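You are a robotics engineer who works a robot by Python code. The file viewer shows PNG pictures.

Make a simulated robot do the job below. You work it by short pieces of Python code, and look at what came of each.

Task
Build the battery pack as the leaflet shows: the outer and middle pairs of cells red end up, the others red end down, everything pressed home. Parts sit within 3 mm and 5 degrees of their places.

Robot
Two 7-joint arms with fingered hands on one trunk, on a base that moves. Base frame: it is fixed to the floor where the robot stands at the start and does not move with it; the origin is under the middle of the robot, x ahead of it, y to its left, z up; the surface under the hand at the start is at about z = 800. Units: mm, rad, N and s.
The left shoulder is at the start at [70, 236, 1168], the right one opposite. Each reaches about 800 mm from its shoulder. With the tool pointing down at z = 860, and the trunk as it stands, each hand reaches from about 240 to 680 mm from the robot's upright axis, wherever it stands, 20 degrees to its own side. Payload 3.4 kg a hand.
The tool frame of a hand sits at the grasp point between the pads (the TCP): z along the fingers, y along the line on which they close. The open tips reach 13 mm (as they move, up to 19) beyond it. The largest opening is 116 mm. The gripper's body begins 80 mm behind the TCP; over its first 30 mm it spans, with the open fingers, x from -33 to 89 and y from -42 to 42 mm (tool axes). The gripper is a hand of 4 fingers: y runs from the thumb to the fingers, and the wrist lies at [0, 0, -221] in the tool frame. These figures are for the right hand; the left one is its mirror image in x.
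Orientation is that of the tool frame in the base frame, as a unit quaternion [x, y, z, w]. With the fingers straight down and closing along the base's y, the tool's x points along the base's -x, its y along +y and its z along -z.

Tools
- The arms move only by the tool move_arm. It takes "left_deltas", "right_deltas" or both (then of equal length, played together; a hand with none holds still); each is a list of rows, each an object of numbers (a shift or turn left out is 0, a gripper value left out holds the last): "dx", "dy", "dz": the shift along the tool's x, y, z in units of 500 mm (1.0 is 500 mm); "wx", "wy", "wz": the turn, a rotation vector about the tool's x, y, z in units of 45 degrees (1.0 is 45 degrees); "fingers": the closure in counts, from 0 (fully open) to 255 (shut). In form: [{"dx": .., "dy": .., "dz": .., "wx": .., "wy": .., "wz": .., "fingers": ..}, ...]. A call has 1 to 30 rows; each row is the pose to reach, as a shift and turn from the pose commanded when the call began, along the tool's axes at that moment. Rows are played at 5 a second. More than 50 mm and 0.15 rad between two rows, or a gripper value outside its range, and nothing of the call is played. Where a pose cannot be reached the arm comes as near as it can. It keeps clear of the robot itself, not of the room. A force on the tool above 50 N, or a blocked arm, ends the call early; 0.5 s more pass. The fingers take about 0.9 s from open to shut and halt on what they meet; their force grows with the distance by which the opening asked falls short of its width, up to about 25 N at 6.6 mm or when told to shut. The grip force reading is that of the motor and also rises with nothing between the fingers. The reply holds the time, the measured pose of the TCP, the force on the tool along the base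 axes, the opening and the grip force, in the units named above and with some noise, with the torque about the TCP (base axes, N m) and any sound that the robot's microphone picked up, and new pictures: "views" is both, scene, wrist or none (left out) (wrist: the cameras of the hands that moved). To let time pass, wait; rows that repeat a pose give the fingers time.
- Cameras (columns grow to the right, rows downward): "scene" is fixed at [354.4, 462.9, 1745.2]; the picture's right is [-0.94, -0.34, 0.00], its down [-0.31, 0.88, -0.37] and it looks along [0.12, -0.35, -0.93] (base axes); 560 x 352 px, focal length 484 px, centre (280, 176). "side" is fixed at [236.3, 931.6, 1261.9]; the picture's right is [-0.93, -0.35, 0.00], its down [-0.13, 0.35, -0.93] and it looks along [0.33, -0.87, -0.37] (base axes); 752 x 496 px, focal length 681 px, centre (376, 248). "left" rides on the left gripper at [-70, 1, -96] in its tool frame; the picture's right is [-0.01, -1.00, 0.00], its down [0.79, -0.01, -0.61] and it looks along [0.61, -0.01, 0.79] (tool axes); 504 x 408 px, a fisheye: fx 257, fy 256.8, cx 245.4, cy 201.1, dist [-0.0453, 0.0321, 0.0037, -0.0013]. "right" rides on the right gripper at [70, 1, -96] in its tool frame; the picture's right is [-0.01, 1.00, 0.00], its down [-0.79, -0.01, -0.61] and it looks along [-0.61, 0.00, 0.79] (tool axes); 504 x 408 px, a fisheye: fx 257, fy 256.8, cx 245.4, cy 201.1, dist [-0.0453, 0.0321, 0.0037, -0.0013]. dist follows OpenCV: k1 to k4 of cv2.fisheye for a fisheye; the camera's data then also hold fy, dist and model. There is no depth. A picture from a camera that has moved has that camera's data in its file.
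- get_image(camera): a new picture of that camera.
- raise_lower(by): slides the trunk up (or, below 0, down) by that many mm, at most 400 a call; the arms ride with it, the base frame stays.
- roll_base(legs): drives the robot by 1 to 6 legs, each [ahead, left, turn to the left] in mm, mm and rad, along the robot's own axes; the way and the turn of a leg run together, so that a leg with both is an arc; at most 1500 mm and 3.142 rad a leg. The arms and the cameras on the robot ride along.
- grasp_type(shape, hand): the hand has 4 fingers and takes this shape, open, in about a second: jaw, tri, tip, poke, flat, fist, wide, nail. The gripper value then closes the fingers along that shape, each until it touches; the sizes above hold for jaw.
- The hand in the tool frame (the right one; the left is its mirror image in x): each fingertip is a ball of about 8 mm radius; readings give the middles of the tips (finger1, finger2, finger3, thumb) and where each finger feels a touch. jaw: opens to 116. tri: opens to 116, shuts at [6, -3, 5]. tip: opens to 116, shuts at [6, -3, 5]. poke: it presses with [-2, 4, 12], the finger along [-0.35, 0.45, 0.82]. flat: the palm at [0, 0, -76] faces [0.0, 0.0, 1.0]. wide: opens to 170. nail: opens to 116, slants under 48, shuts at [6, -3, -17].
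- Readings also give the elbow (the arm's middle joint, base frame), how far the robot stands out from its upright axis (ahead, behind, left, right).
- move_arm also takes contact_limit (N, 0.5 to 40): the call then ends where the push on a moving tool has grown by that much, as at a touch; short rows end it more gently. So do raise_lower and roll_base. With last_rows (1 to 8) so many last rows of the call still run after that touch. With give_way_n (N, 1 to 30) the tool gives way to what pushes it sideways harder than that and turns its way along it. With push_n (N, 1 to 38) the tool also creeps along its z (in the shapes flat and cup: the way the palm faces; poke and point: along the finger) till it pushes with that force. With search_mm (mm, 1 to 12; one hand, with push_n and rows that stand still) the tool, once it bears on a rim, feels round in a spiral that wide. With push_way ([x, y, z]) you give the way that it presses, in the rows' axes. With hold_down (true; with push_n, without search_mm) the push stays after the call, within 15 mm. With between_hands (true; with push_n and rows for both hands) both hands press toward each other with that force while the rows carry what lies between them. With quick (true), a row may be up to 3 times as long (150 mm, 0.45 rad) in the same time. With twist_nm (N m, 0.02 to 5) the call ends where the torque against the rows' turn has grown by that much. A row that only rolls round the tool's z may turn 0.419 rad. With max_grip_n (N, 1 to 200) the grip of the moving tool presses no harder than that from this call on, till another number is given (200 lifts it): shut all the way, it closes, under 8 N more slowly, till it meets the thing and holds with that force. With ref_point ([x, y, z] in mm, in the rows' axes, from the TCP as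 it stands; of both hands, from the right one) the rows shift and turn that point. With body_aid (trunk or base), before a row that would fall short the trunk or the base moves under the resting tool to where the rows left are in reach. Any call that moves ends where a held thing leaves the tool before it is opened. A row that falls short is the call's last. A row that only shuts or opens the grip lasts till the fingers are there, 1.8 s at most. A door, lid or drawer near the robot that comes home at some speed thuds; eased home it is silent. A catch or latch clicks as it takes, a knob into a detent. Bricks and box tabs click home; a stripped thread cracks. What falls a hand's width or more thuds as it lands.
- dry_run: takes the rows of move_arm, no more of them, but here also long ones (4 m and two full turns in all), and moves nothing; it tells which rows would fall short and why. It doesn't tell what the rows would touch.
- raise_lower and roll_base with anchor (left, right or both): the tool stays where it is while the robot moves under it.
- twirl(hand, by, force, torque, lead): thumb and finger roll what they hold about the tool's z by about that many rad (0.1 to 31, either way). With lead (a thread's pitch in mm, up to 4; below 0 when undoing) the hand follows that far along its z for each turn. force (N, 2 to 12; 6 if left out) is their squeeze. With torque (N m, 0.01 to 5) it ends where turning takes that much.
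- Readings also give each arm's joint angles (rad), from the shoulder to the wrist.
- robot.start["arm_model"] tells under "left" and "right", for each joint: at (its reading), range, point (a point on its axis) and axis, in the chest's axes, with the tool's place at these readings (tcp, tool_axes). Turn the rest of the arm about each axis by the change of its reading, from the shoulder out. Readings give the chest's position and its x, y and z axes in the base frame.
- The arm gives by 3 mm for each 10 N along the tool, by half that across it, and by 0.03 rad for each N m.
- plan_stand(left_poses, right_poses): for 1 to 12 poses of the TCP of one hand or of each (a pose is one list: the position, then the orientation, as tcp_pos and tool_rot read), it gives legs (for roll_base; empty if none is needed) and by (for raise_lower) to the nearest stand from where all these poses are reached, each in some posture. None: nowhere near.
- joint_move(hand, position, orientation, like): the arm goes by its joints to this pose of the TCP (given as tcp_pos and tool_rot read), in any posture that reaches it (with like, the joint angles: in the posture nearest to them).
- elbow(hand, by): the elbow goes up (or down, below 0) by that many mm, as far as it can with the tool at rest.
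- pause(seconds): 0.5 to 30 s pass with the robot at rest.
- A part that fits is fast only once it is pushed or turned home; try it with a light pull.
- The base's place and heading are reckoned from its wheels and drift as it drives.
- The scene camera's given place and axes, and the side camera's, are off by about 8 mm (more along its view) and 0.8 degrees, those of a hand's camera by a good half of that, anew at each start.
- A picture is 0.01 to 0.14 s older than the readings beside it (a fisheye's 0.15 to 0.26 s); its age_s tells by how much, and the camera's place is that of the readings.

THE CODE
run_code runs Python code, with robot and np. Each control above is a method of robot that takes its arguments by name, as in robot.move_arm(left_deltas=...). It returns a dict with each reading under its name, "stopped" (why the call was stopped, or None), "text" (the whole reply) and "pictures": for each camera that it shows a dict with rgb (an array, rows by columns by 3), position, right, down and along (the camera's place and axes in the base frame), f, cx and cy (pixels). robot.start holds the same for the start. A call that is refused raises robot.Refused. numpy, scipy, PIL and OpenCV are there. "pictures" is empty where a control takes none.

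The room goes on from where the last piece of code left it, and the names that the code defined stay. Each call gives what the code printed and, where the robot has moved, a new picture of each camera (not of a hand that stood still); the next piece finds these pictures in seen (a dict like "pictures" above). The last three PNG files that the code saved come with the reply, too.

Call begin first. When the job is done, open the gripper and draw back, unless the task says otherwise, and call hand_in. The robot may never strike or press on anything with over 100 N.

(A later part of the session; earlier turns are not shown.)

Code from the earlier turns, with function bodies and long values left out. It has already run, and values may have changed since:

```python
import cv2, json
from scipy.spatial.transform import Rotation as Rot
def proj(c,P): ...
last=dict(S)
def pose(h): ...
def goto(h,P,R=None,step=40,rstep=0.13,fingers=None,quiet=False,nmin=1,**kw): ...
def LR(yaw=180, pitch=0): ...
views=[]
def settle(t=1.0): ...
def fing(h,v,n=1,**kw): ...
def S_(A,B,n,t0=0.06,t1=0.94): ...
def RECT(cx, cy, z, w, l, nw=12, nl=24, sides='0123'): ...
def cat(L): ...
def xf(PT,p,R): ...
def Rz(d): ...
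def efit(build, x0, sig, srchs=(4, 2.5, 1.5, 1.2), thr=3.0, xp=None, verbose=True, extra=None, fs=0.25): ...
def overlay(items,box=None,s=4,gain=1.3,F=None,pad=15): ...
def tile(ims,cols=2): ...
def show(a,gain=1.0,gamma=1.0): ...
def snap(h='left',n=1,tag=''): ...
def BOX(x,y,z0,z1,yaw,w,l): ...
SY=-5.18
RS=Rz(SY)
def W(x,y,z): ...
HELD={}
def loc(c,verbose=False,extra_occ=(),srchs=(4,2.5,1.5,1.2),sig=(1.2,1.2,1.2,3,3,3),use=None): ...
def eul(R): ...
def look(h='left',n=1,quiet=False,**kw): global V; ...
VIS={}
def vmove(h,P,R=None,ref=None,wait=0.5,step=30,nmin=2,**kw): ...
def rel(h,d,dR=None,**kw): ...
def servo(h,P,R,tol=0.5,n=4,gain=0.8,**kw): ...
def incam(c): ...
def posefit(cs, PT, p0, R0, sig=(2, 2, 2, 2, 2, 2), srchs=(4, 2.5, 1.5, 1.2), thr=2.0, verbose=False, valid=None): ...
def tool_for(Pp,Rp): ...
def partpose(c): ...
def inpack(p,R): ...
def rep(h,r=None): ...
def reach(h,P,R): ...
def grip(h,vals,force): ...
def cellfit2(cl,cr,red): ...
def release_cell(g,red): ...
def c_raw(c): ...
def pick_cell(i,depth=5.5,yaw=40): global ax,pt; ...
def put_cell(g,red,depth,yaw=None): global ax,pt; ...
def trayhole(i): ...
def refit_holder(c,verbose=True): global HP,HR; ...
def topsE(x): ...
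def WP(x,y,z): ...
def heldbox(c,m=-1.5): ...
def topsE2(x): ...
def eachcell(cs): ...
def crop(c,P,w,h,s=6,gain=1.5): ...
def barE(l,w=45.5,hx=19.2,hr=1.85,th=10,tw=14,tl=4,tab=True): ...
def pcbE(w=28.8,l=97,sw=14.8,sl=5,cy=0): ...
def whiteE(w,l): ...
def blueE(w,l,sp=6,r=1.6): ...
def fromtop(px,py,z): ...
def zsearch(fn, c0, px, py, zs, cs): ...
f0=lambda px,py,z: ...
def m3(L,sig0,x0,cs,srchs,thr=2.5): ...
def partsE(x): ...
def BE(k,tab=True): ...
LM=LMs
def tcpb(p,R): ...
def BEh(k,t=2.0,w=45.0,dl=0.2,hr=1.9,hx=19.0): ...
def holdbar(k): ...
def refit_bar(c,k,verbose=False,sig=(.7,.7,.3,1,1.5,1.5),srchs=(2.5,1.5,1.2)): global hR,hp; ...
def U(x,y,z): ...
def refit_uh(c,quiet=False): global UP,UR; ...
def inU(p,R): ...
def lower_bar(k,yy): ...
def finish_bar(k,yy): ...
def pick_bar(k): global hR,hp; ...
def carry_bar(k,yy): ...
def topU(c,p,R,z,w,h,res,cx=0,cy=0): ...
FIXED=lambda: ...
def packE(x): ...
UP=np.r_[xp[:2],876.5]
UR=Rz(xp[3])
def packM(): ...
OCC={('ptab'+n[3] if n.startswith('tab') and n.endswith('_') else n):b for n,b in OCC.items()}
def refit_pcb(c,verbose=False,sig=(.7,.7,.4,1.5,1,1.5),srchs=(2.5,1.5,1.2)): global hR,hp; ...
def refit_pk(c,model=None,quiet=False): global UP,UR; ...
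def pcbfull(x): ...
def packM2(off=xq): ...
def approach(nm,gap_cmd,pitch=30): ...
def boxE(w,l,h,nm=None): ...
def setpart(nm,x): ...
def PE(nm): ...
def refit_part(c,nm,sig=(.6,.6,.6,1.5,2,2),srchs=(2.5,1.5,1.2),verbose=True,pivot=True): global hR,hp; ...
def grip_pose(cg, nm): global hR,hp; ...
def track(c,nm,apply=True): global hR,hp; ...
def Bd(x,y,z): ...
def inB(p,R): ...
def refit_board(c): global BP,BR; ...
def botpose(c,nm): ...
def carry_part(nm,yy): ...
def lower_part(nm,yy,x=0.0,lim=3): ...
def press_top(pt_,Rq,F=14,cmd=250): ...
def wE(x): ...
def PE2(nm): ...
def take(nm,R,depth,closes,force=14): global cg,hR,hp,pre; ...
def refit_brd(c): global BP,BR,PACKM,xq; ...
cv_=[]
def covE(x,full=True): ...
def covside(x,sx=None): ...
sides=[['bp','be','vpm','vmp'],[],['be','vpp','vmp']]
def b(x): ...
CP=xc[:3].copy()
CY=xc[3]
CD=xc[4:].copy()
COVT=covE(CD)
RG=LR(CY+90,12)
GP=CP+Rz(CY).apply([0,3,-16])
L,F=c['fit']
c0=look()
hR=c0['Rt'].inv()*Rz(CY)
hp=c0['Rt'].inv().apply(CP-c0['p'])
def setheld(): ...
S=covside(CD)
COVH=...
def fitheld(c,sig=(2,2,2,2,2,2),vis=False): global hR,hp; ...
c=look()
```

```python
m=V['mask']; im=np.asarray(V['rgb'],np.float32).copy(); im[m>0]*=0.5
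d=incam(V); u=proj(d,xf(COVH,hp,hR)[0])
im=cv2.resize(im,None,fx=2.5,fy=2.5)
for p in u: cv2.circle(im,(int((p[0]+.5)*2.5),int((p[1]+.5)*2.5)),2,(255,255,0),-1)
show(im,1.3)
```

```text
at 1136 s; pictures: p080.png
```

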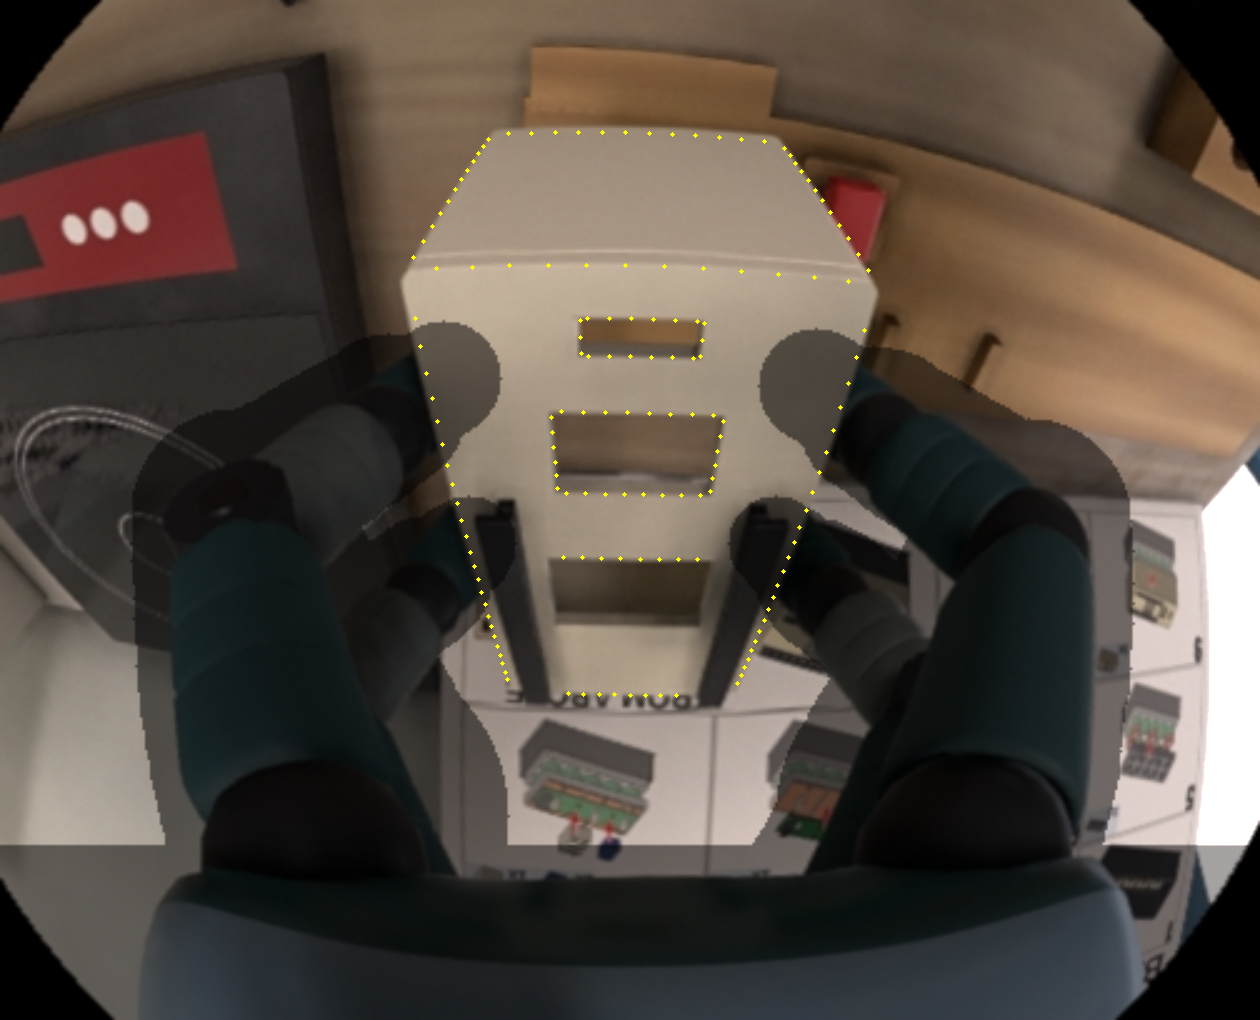

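```python
print(len(views))
vs=[v for v in views[-12:]]
for v in vs: print(v['hand'],round(v['clock'],1),v['tcp'])
def covH(D):
    S=covside(D)
    w,l=D[:2]
    return cat([S_([w/2,-l/2,0],[w/2,-l/2+25,0],4),S_([-w/2,-l/2,0],[-w/2,-l/2+25,0],4),S_([w/2,-15,0],[w/2,l/2,0],24),S_([-w/2,-15,0],[-w/2,l/2,0],24),
          S_([-15,-l/2,0],[15,-l/2,0],8),S_([-27,l/2,0],[27,l/2,0],12),
          S_([-13,D[2]+D[4]/2,0],[13,D[2]+D[4]/2,0],8),RECT(0,D[5],0,D[6],D[7],8,6),RECT(0,D[8],0,D[9],D[10],6,3),S['be'],S['vpp'],S['vmp']])
def nomask(c):
    d=incam(c); d['mask']=None; return d
cl=loc(snap('left',3))
d1=nomask(cl); d0=nomask(c0)
p0=c0['Rt'].inv().apply(CP-c0['p']); R0=c0['Rt'].inv()*Rz(CY)
def b(x):
    D=x[16:]; out=[]
    for c,sd in zip(cv_,sides):
        S=covside(D); out.append((c,*xf(cat([covE(D)]+[S[k] for k in sd]),x[12:15],Rz(x[15]))))
    M=covH(D)
    out.append((d0,*xf(M,p0+x[0:3],Rot.from_rotvec(np.radians(x[3:6]))*R0)))
    out.append((d1,*xf(M,p0+x[6:9],Rot.from_rotvec(np.radians(x[9:12]))*R0)))
    return out
xj=efit(b,np.r_[np.zeros(12),CP,CY,CD],[.5,.5,.5,.3,.3,.3]+[1.5]*6+[1,1,1,1]+[.2,.2]+[.7]*9+[2],srchs=(4,2.5,1.5,1.2),thr=2.0)
L,F=efit.last
show(tile([overlay([it],s=3,F=[f])[::-1,::-1] for it,f in list(zip(L,F))[3:]],2))
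```

```text
502
left 1118.7 [629.   15.3 892.4]
left 1120.0 [631.8  16.5 886.7]
left 1121.1 [631.7  16.7 887.1]
left 1122.2 [630.3  17.2 885.9]
left 1122.2 [630.3  17.2 885.9]
left 1124.6 [630.7  15.8 859.3]
left 1126.6 [631.5  15.3 844.9]
left 1128.0 [630.3  15.8 845.4]
left 1129.2 [631.1  17.5 844.9]
left 1129.2 [631.1  17.5 844.9]
left 1132.1 [631.1  17.4 844.7]
left 1136.4 [632.5  18.3 905. ]
n 759 med 0.141 inl 0.78 x [ -0.03  -0.01  -0.04  -0.08   0.02  -0.01   0.06  -0.67  -0.3    0.17  -0.45   0.44 633.64  15.61 860.91  88.51  54.91 111.83 -10.08  28.87  22.97
  25.91  22.91  15.89  45.82  14.62   5.68  55.93] sd [0.07 0.04 0.09 0.15 0.06 0.06 0.07 0.05 0.09 0.18 0.06 0.07 0.07 0.04 0.1  0.05 0.06 0.12 0.08 0.15 0.13 0.07 0.08 0.08 0.07 0.09 0.06 0.22]
at 1136 s; pictures: p081.png
```

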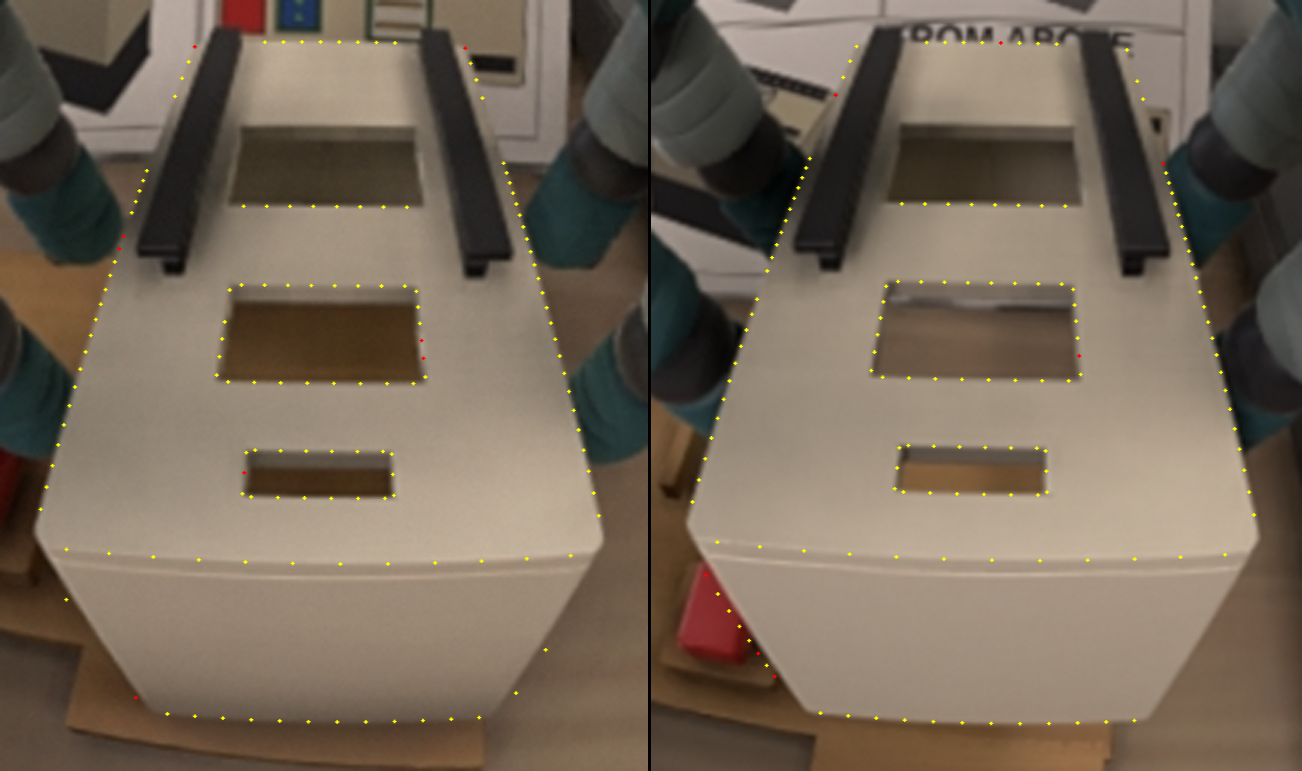

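```python
CD=xj[16:].copy()
hp=p0+xj[6:9]; hR=Rot.from_rotvec(np.radians(xj[9:12]))*R0; setheld()
def covH(D,ins=1.1):
    S=covside(D); w,l=D[:2];H=D[11]
    return cat([S_([w/2,-l/2,0],[w/2,-l/2+25,0],4),S_([-w/2,-l/2,0],[-w/2,-l/2+25,0],4),S_([w/2,-15,0],[w/2,l/2,0],24),S_([-w/2,-15,0],[-w/2,l/2,0],24),
          S_([-15,-l/2,0],[15,-l/2,0],8),S_([-27,l/2,0],[27,l/2,0],12),
          S_([-13,D[2]+D[4]/2,0],[13,D[2]+D[4]/2,0],8),RECT(0,D[5],0,D[6],D[7],8,6),RECT(0,D[8],0,D[9],D[10],6,3),S_([-25,l/2,-H],[25,l/2,-H],12)]+
          [S_([s*(w/2-ins),l/2,-5],[s*(w/2-ins),l/2,-H],12) for s in(1,-1)])
def b(x):
    M=covH(CD,x[6]); return [(d1,*xf(M,hp+x[0:3],Rot.from_rotvec(np.radians(x[3:6]))*hR))]
xx=efit(b,np.r_[np.zeros(6),1.1],[1]*7,srchs=(2.5,1.5,1.2),thr=2.0)
INS=xx[6]; COVH=covH(CD,INS)
def fitheld(c,sig=(1,1,1,1,1,1),vis=False):
    global hp,hR
    d=nomask(c)
    hp,hR=posefit([d],COVH,hp,hR,sig=sig,srchs=(3,2,1.5,1.2)); setheld()
    print('  held',hp,(LR(90,12)*hR).as_euler('ZYX',degrees=True),'q %d %.2f %.2f'%efit.q)
    if vis:
        L,F=efit.last; show(overlay([L[0]],s=4,F=[F[0]])[::-1,::-1])
fitheld(cl)
rel('left',[0,0,70],step=20)
Pt,Rt_=tool_for(W(0,0,985),RS)
print(Pt,eul(Rt_),reach('left',Pt,Rt_))
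goto('left',(pose('left')[0]+Pt)/2,LR(131,12),step=25,rstep=0.1)
goto('left',Pt,Rt_,step=25,rstep=0.1); settle(0.5)
c=look(); fitheld(c)
L,F=c['fit']; show(overlay([L[0]],box=(0,0,504,408),s=2,F=[F[0]])[::-1,::-1])
```

```text
n 164 med 0.083 inl 0.96 x [0.01 0.01 0.   0.06 0.01 0.02 1.21] sd [0.04 0.04 0.06 0.11 0.05 0.06 0.06]
  held [  5.75   0.36 -14.96] [-0.55 -0.29  0.44] q 164 0.08 0.96
[418.79 157.36 969.16] [85.43 12.43  0.3 ] ok
[1140.5] left p=[526.6  87.8 972.5] F=[0.0, 0.3, -0.7] T=[-0.03, -0.02, 0.01] gap=49.9 gf=14.1 touch=4
[1143.3] left p=[418.4 156.4 969.6] F=[-0.1, 0.9, -1.0] T=[0.04, 0.0, 0.01] gap=50.0 gf=13.8 touch=4
  look left: p=[418.08 155.75 969.55] ypr=[85.73 12.4   0.81] read-diff=[-0.42 -0.55 -0.05] q=197,0.13,0.84 sd=[0.28 0.24 0.25]
  held [  5.88  -0.11 -14.93] [-0.76  0.1   0.7 ] q 164 0.09 0.87
at 1144 s; pictures: scene, left, side, p082.png
```

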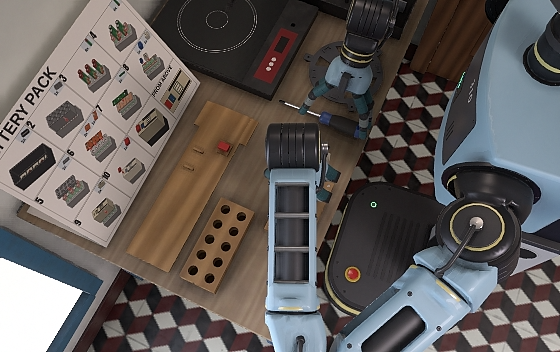

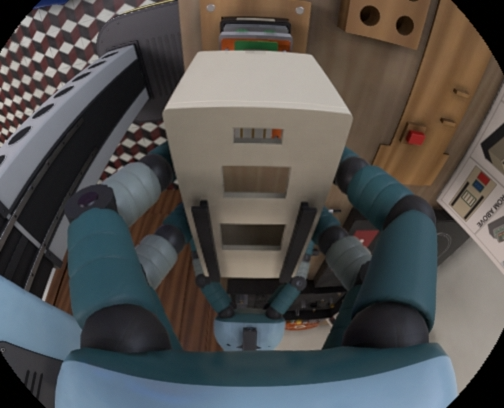

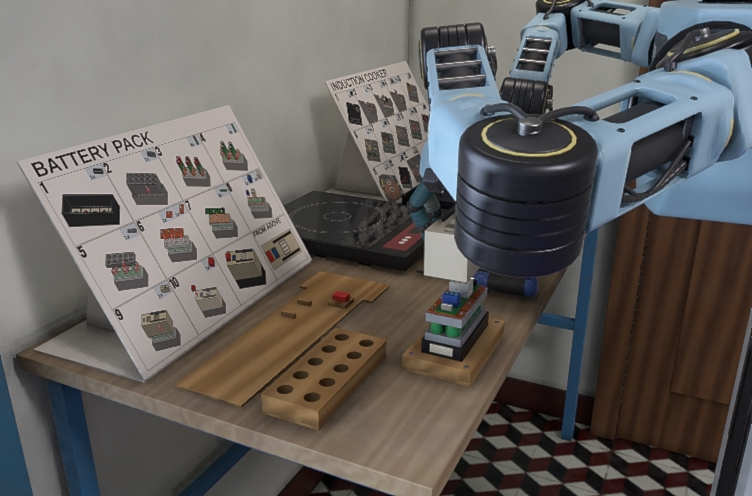

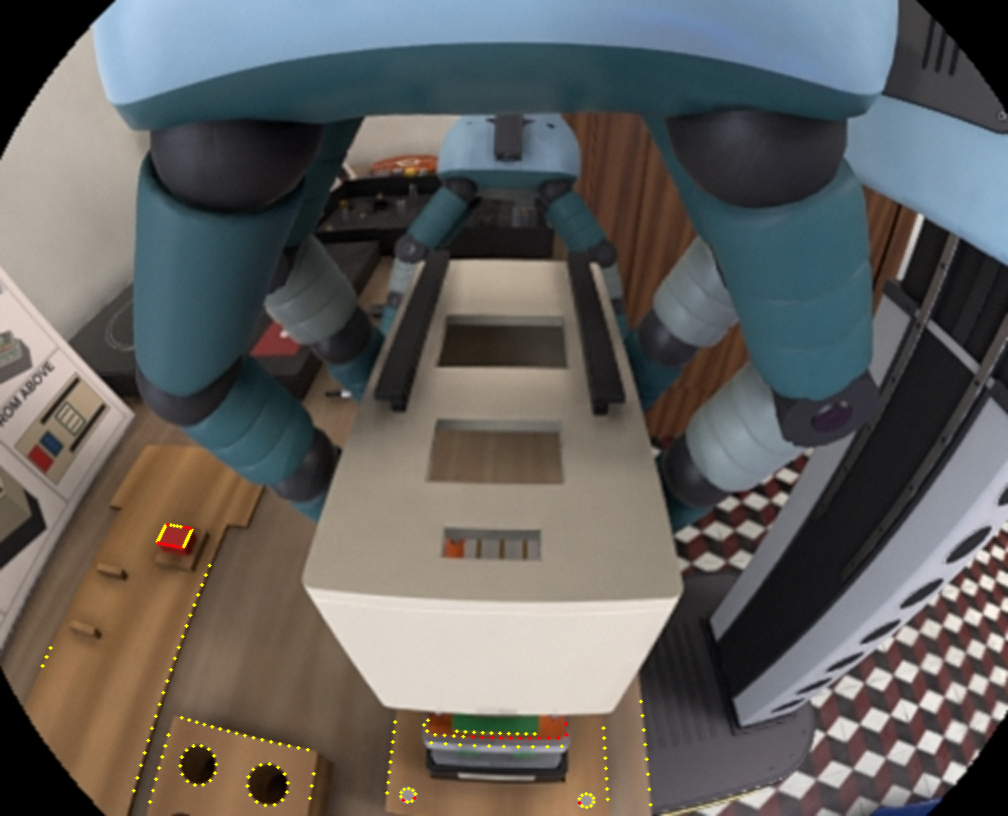

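```python
print(inpack(UP,UR))
cr=look('right',n=3)
pc,Rc=partpose(VIS['left']); print(inpack(pc,Rc))
w,l=CD[:2];H=CD[11]
FAR=cat([S_([-25,-l/2,-H],[25,-l/2,-H],12),S_([-15,-l/2,0],[15,-l/2,0],8)]+[S_([s*(w/2-INS),-l/2,-5],[s*(w/2-INS),-l/2,-H],12) for s in(1,-1)])
show(overlay([(cr,*xf(FAR,pc,Rc)),(cr,*xf(RECT(0,0,0,47.85,104.7,10,14),UP,UR)),(cr,*xf(RECT(0,0,0,54.9,111.7,10,14),W(0,0,840.2),RS))],s=5,gain=1.2,pad=25)[::-1,::-1])
show(np.asarray(cr['rgb'])[::-1,::-1])
```

```text
(array([  0.31,  -1.18, 876.5 ]), array([0.26, 0.  , 0.  ]))
  look right: p=[402.6  -28.3  890.24] ypr=[ 84.99 -25.14  -0.2 ] read-diff=[-2.6   0.2   0.34] q=610,0.25,0.70 sd=[0.2  0.25 0.35]
(array([  0.06,  -1.8 , 985.39]), array([-0.03,  0.89,  0.29]))
at 1144 s; pictures: p083.png, p084.png
```

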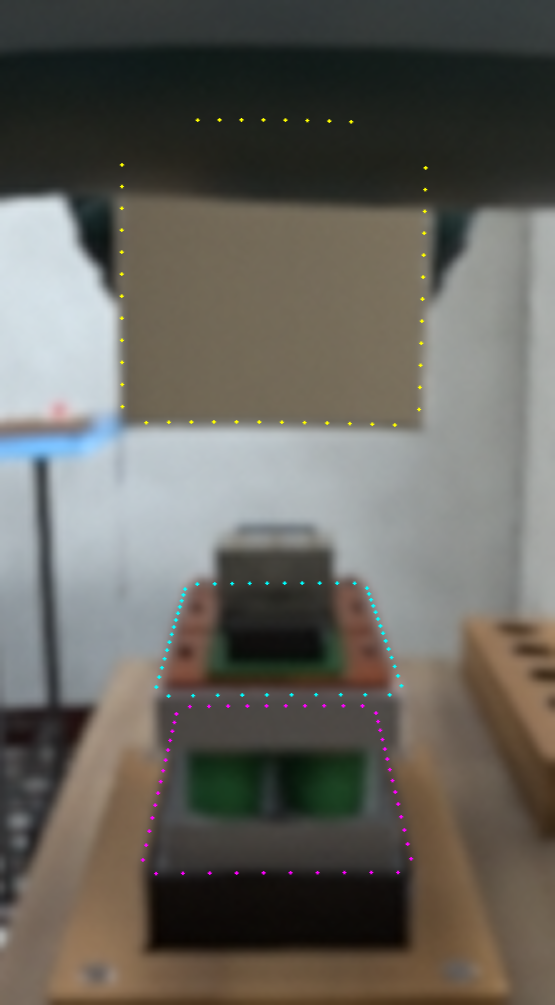

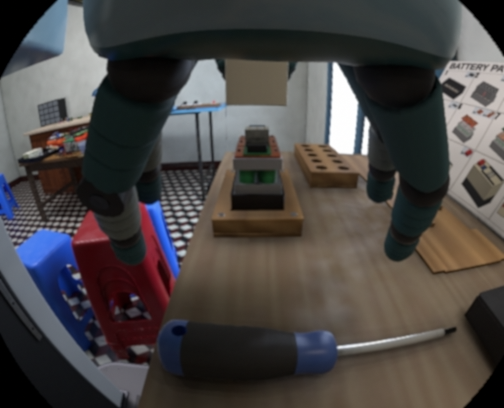

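```python
HC=56.9
def tcov(n=1,quiet=False):
    global hp,hR
    c=look(n=n,quiet=True,use=FIXED()+['red'])
    d=nomask(c); hp,hR=posefit([d],COVH,hp,hR,sig=(1,1,1,1,1,1),srchs=(3,2,1.5,1.2)); q=efit.q; setheld()
    p,R=partpose(c); bt=p+R.apply([0,0,-HC])
    a=inpack(bt,R)
    if not quiet: print('  cover bottom',a[0],'ypr',a[1],'| top',inpack(p,R)[0],'hp',hp,'q %d %.2f %.2f'%c['q'],'/ %.2f %.2f'%q[1:],'F',np.round(last['left_ft_force'],1))
    return bt,R
def mcov(xy,zb,yaw=0,gain=1.0,**kw):
    c=VIS['left']; p,R=partpose(c); bt=p+R.apply([0,0,-HC])
    tgt=W(xy[0],xy[1],zb); e=(tgt-bt)*[gain,gain,1]
    Rg=Rz(SY+yaw); er=(Rg*R.inv()).as_rotvec()*gain
    Rn=Rot.from_rotvec(er)*R
    Pt,Rt=tool_for(bt+e+Rn.apply([0,0,HC]),Rn)
    return vmove('left',Pt,Rt,**kw)
tcov()
mcov((0.3,-1.0),905,0.2,step=8); tcov()
mcov((0.3,-1.0),886,0.2,step=4,contact_limit=3); tcov()
for i in range(3):
    mcov((0.3,-1.0),884,0.2,gain=0.8,contact_limit=3); bt,R=tcov()
    a=inpack(bt,R)
    if np.hypot(*(a[0][:2]-[0.3,-1.0]))<0.4 and abs(a[1]-[0.2,0,0]).max()<0.35: break
c=VIS['left']
cr=look('right',n=3)
pc,Rc=partpose(c)
FAR=cat([S_([-25,-l/2,-HC],[25,-l/2,-HC],12),S_([-15,-l/2,0],[15,-l/2,0],8)]+[S_([s*(w/2),-l/2,-5],[s*(w/2),-l/2,-H],12) for s in(1,-1)])
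HO=RECT(0,0,0,47.85,104.7,10,14,sides='13');SO=RECT(0,0,0,54.9,111.7,10,14,sides='13')
show(overlay([(cr,*xf(FAR,pc,Rc)),(cr,*xf(HO,UP,UR)),(cr,*xf(SO,W(0,0,840.2),RS))],s=6,gain=1.2,pad=15)[::-1,::-1])
show(overlay([(c,*xf(COVH,pc,Rc)),(c,*xf(HO,UP,UR)),(c,*xf(SO,W(0,0,840.2),RS))],box=(150,0,370,130),s=6,gain=1.0)[::-1,::-1])
```

```text
cover bottom [ -0.72  -1.5  928.48] ypr [-0.02  0.92  0.3 ] | top [  0.2   -1.8  985.37] hp [  5.87  -0.12 -14.94] q 157 0.10 0.88 / 0.09 0.87 F [0.1 0.3 0. ]
  cover bottom [  0.42   0.14 905.89] ypr [-0.06 -0.13 -0.15] | top [  0.29   0.29 962.79] hp [  5.88  -0.13 -14.93] q 157 0.12 0.86 / 0.08 0.88 F [-0.6 -0.7 -1. ]
  cover bottom [  0.1    0.01 885.49] ypr [ 0.34  0.05 -0.26] | top [  0.15   0.27 942.39] hp [  5.9   -0.15 -14.92] q 151 0.13 0.90 / 0.08 0.87 F [ 0.3  0.5 -1.2]
  cover bottom [  1.08  -1.88 884.  ] ypr [ 0.35  0.06 -0.27] | top [  1.14  -1.61 940.9 ] hp [  5.88  -0.15 -14.94] q 152 0.13 0.87 / 0.08 0.87 F [-0.6 -0.6 -0.5]
  cover bottom [  0.5   -1.7  883.81] ypr [-0.18 -0.14  0.39] | top [  0.36  -2.09 940.71] hp [  5.88  -0.16 -14.93] q 152 0.14 0.88 / 0.08 0.87 F [ 0.4 -0.1 -1.2]
  cover bottom [  0.11  -0.48 884.1 ] ypr [ 0.35 -0.06  0.42] | top [  0.06  -0.9  941.  ] hp [  5.89  -0.16 -14.93] q 156 0.11 0.88 / 0.09 0.84 F [ 0.   0.4 -0.4]
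  look right: p=[402.64 -28.11 890.25] ypr=[ 84.98 -25.14  -0.19] read-diff=[-4.66  0.99 -0.25] q=423,0.19,0.77 sd=[0.23 0.25 0.37]
at 1151 s; pictures: scene, left, side, p085.png, p086.png
```

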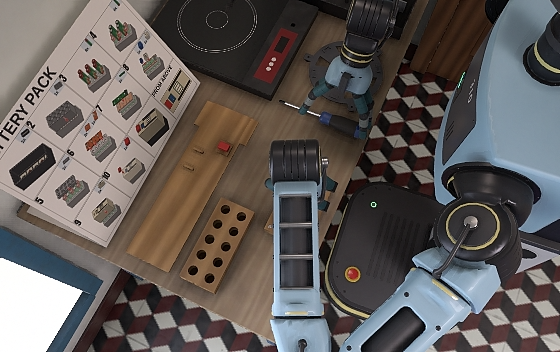

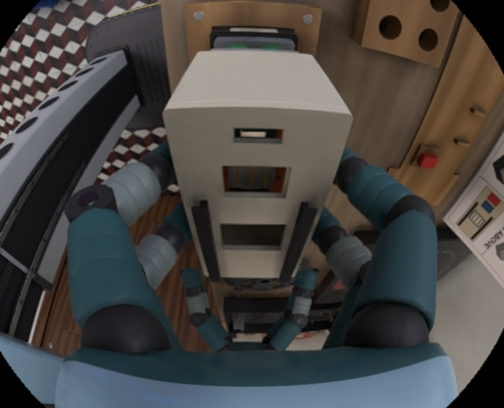

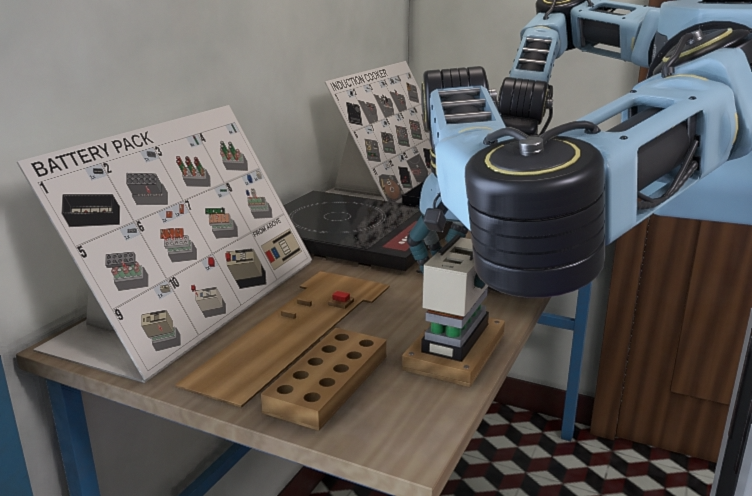

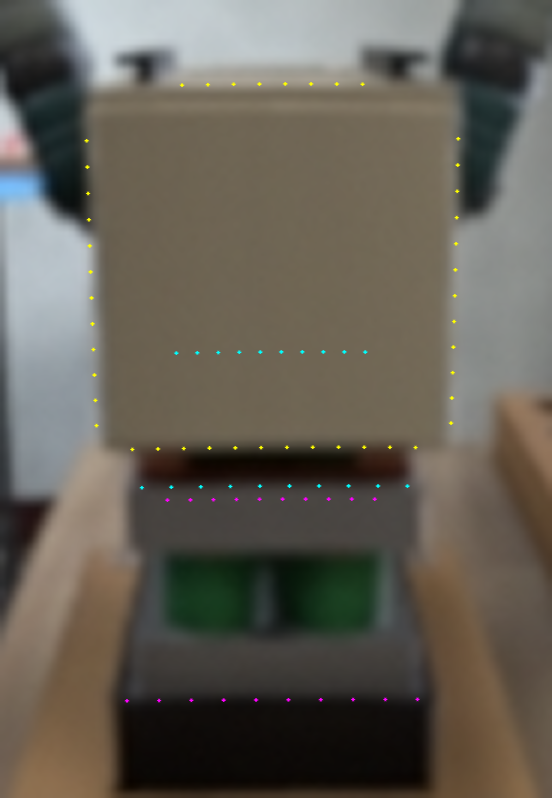

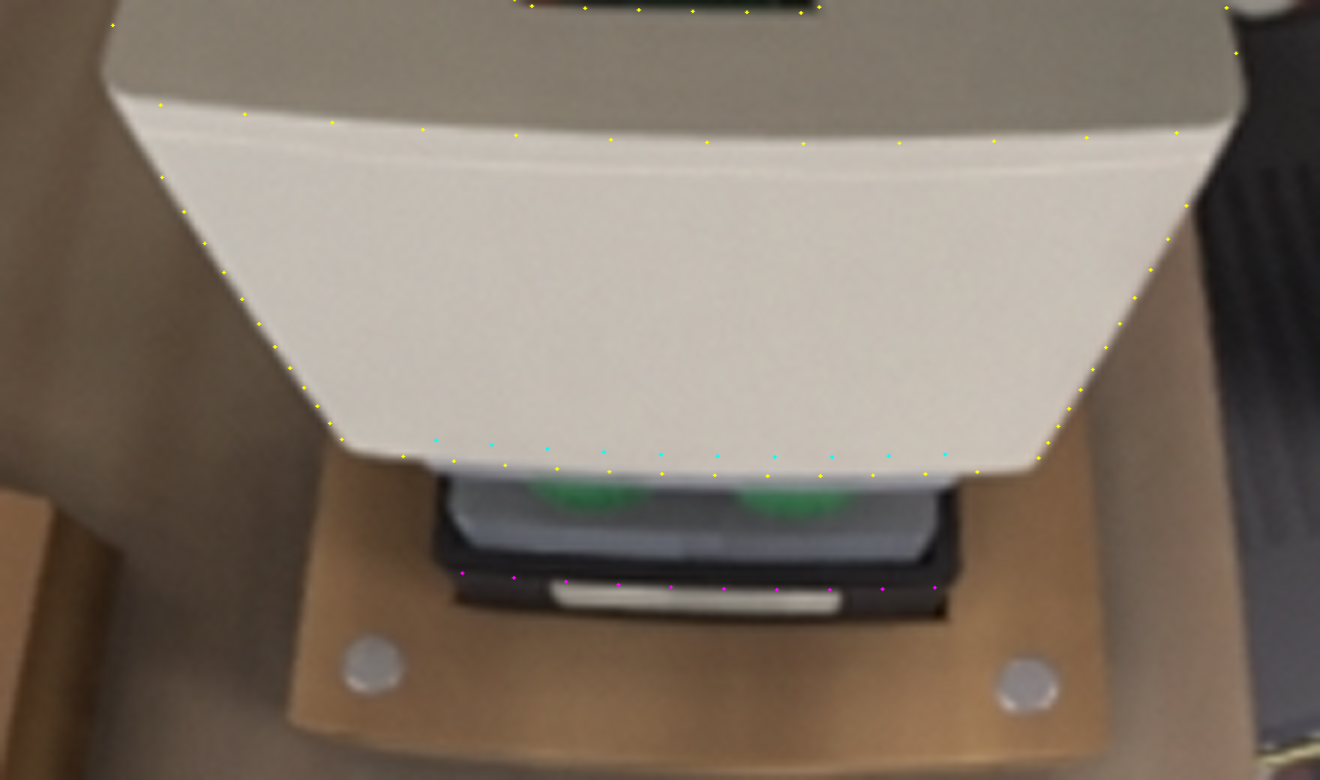

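```python
r=mcov((0.2,-1.0),879,0.2,gain=0.7,step=1.2,contact_limit=3); bt,R=tcov()
print(r['stopped'])
```

```text
cover bottom [ -0.95  -2.69 878.95] ypr [ 0.4   0.22 -0.28] | top [ -0.74  -2.41 935.85] hp [  5.9   -0.14 -14.93] q 144 0.12 0.90 / 0.08 0.85 F [-0.2 -0.6 -2. ]
None
at 1153 s; pictures: scene, left, side
```

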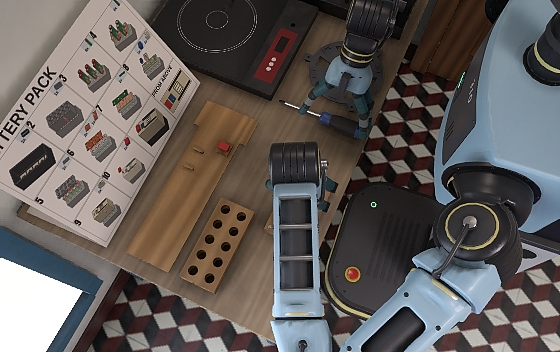

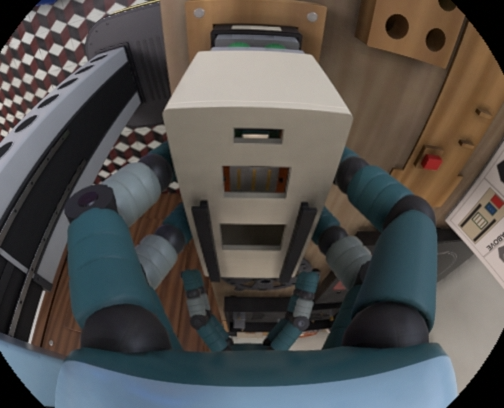

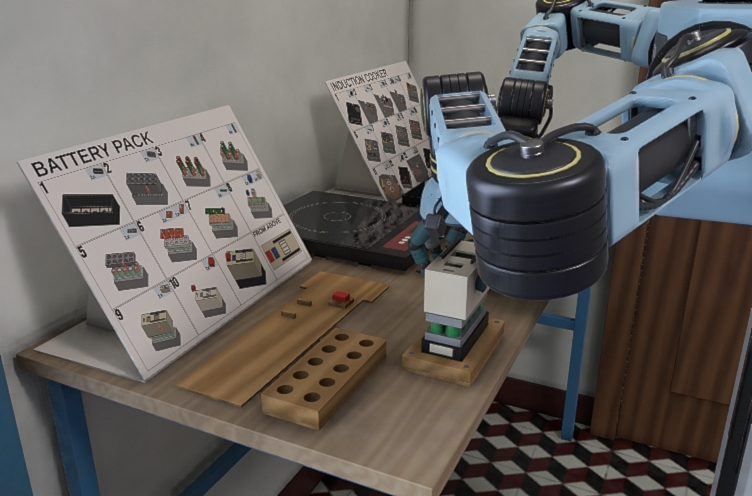

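```python
def scov(xy,zb,yaw=0.2,tol=0.35,n=8,rtol=0.45,**kw):
    for i in range(n+1):
        c=VIS['left']; p,R=partpose(c); bt=p+R.apply([0,0,-HC]); a=inpack(bt,R)
        e=np.r_[xy,zb]-a[0]; er=abs(a[1]-[yaw,0,0]).max()
        if (np.hypot(*e[:2])<tol and abs(e[2])<0.8 and er<rtol) or i==n: break
        if er>=rtol: r=mcov(xy,zb,yaw,gain=0.7,**kw)
        else: r=rel('left',RS.apply(e*[0.7,0.7,1 if abs(e[2])>0.5 else 0]),**kw)
        tcov()
        if r['stopped']: break
    return i
print(scov((0.2,-1.0),878.7,contact_limit=3))
```

```text
cover bottom [ -0.4   -1.13 879.25] ypr [ 0.35  0.23 -0.3 ] | top [ -0.17  -0.83 936.15] hp [  5.88  -0.15 -14.92] q 144 0.12 0.88 / 0.09 0.84 F [ 0.2 -0.6 -0.3]
  cover bottom [  0.74  -0.67 878.56] ypr [ 0.36  0.26 -0.29] | top [  0.99  -0.38 935.46] hp [  5.89  -0.16 -14.93] q 148 0.13 0.87 / 0.08 0.89 F [-1.  -0.5 -1.4]
  cover bottom [  0.82  -0.66 878.82] ypr [ 0.36  0.26 -0.26] | top [  1.07  -0.4  935.72] hp [  5.89  -0.15 -14.93] q 146 0.13 0.88 / 0.08 0.88 F [ 0.5  0.7 -0.1]
  cover bottom [ -0.93  -0.62 878.55] ypr [ 0.35  0.25 -0.31] | top [ -0.69  -0.31 935.45] hp [  5.89  -0.15 -14.93] q 147 0.13 0.87 / 0.07 0.86 F [-0.9  0.3 -1. ]
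  cover bottom [  1.31  -1.   878.99] ypr [ 0.37  0.27 -0.26] | top [  1.57  -0.75 935.89] hp [  5.88  -0.16 -14.92] q 144 0.13 0.87 / 0.10 0.87 F [ 0.  -0.7  0.2]
  cover bottom [  0.36  -1.21 879.29] ypr [ 0.3   0.26 -0.33] | top [  0.62  -0.88 936.18] hp [  5.89  -0.16 -14.92] q 146 0.13 0.90 / 0.10 0.81 F [-0.4  0.2 -0.4]
6
at 1160 s; pictures: scene, side
```

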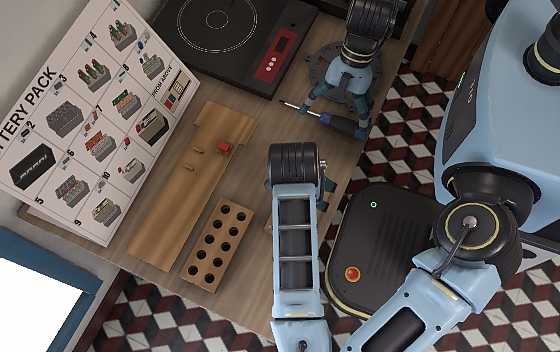

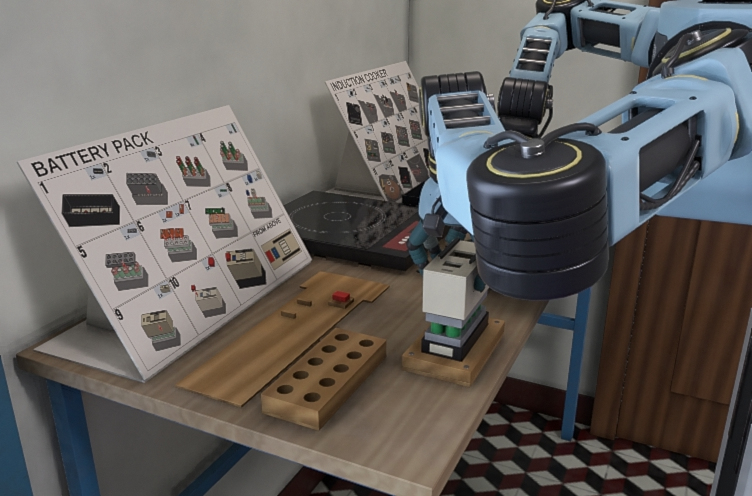

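```python
r=rel('left',[0,0,-7],step=1.0,contact_limit=3); bt,R=tcov(); print(r['stopped'])
```

```text
[1161.8] left p=[417.2 155.7 917.5] F=[0.5, 0.2, -1.0] T=[0.01, 0.0, 0.02] gap=50.0 gf=13.5 touch=4
   >> stopped in row 7 (left hand): the force on the tool changed by as much as was asked; the commanded pose now lies on the row's line, as far along as the tool got
  cover bottom [ -0.37  -1.35 875.91] ypr [ 0.34  0.25 -0.17] | top [ -0.12  -1.18 932.81] hp [  5.92  -0.17 -14.94] q 141 0.12 0.87 / 0.09 0.85 F [-0.9  0.5 -0.2]
stopped in row 7 (left hand): the force on the tool changed by as much as was asked; the commanded pose now lies on the row's line, as far along as the tool got
at 1162 s; pictures: scene, left, side
```

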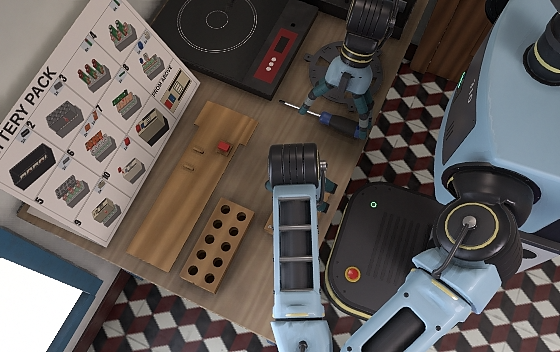

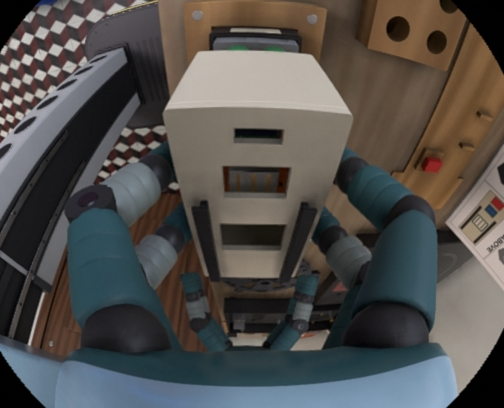

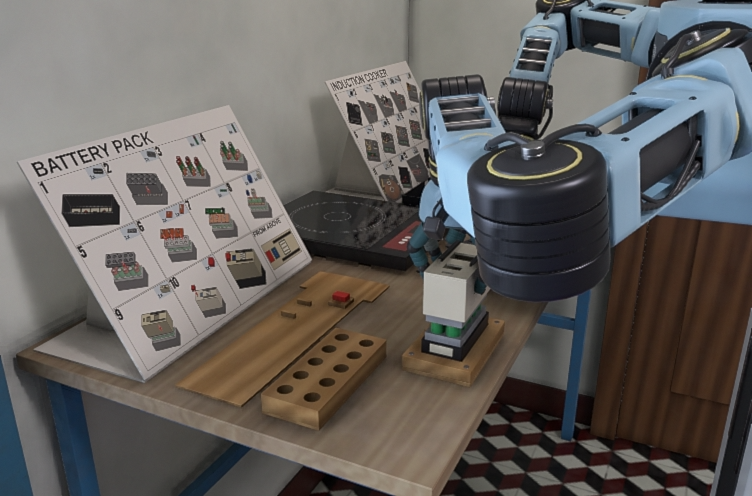

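```python
def vcov():
    global cr
    tcov(3); c=VIS['left']; cr=look('right',n=3,quiet=True,use=FIXED())
    pc,Rc=partpose(c)
    HS=cat([S_([s*23.9,e*52.35,0],[s*23.9,e*52.35,-12],5) for s in(1,-1) for e in(1,-1)]+[RECT(0,0,-12,47.85,104.7,10,14,sides='13')])
    a=overlay([(cr,*xf(FAR,pc,Rc)),(cr,*xf(HS,UP,UR)),(cr,*xf(SO,W(0,0,840.2),RS))],s=7,gain=1.3,pad=15)[::-1,::-1]
    b=overlay([(c,*xf(COVH,pc,Rc)),(c,*xf(HS,UP,UR)),(c,*xf(SO,W(0,0,840.2),RS))],box=(180,10,330,75),s=9,gain=1.0)[::-1,::-1]
    show(a);show(b)
    show(overlay([(c,*xf(COVH,pc,Rc))],box=(200,115,310,260),s=7,gain=1.6)[::-1,::-1])
vcov()
settle(1.0); print(last['left_mean force'],last['left_torque'])
```

```text
cover bottom [ -0.34  -1.35 875.9 ] ypr [ 0.34  0.26 -0.18] | top [ -0.09  -1.18 932.8 ] hp [  5.92  -0.17 -14.94] q 141 0.11 0.89 / 0.09 0.84 F [-0.9  0.5 -0.2]
[0.06, 0.05, -0.85] [-0.01, 0.02, -0.02]
at 1163 s; pictures: scene, side, p087.png, p088.png, p089.png
```

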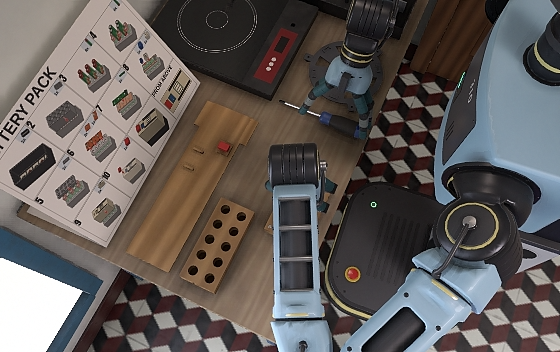

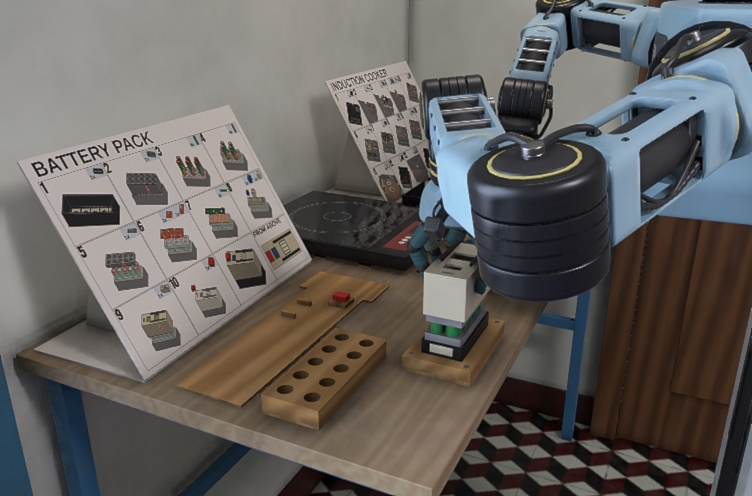

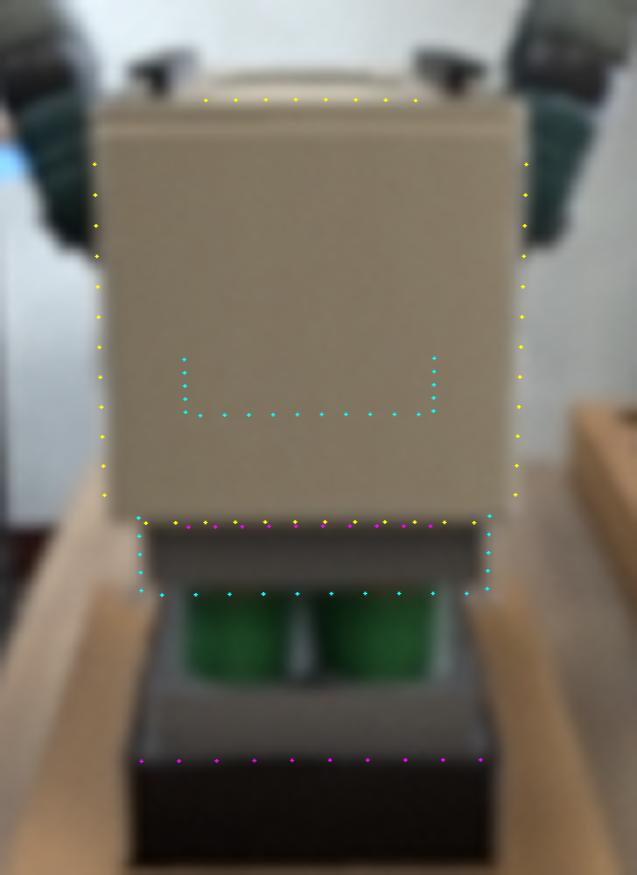

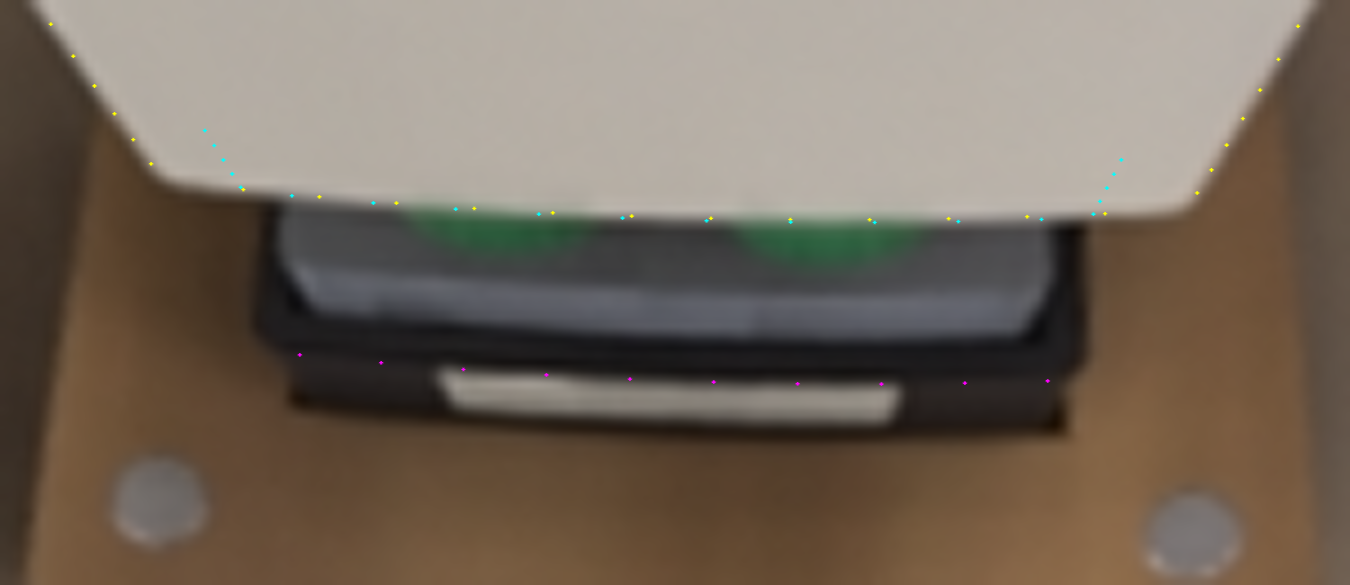

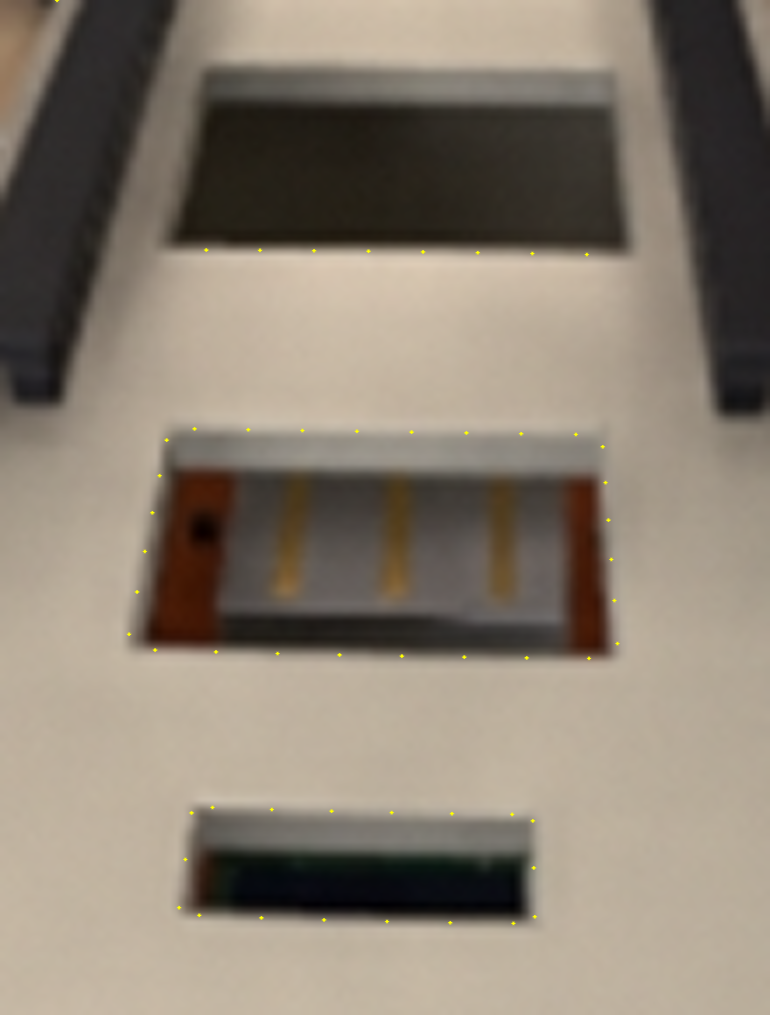

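```python
r=rel('left',RS.apply([0.5,0.3,-5]),step=0.8,contact_limit=3); bt,R=tcov(); print(r['stopped'])
```

```text
cover bottom [ -0.27  -1.08 871.41] ypr [ 0.38  0.28 -0.13] | top [  0.    -0.94 928.31] hp [  5.93  -0.17 -14.92] q 135 0.13 0.89 / 0.09 0.86 F [ 0.2  0.4 -0.2]
None
at 1166 s; pictures: scene, left, side
```

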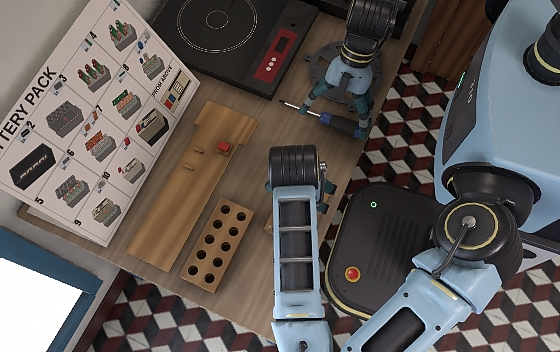

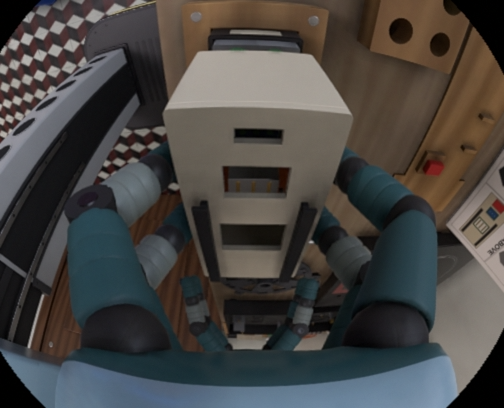

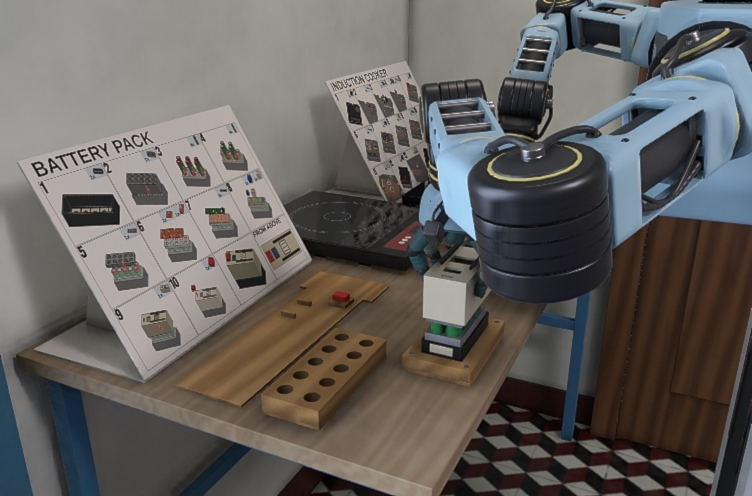

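```python
r=mcov((0.0,-0.7),861,0.1,gain=0.7,step=1.5,contact_limit=3.5); bt,R=tcov()
if not r['stopped']:
    r=mcov((0.0,-0.4),852,0.0,gain=0.7,step=1.5,contact_limit=3.5); bt,R=tcov()
settle(1.0); print(last['left_mean force'],last['left_torque'])
```

```text
cover bottom [  0.72  -1.49 860.28] ypr [-0.07 -0.16 -0.04] | top [  0.56  -1.45 917.18] hp [  5.9   -0.09 -14.92] q 136 0.13 0.87 / 0.10 0.87 F [-0.4 -0.9 -1.5]
  cover bottom [ -0.02   0.07 850.99] ypr [-0.03 -0.17 -0.02] | top [ -0.19   0.09 907.89] hp [  5.9   -0.07 -14.91] q 129 0.15 0.85 / 0.09 0.85 F [-0.1  0.5 -0.7]
[0.05, 0.1, -0.84] [0.01, 0.02, 0.0]
at 1172 s; pictures: scene, left, side
```

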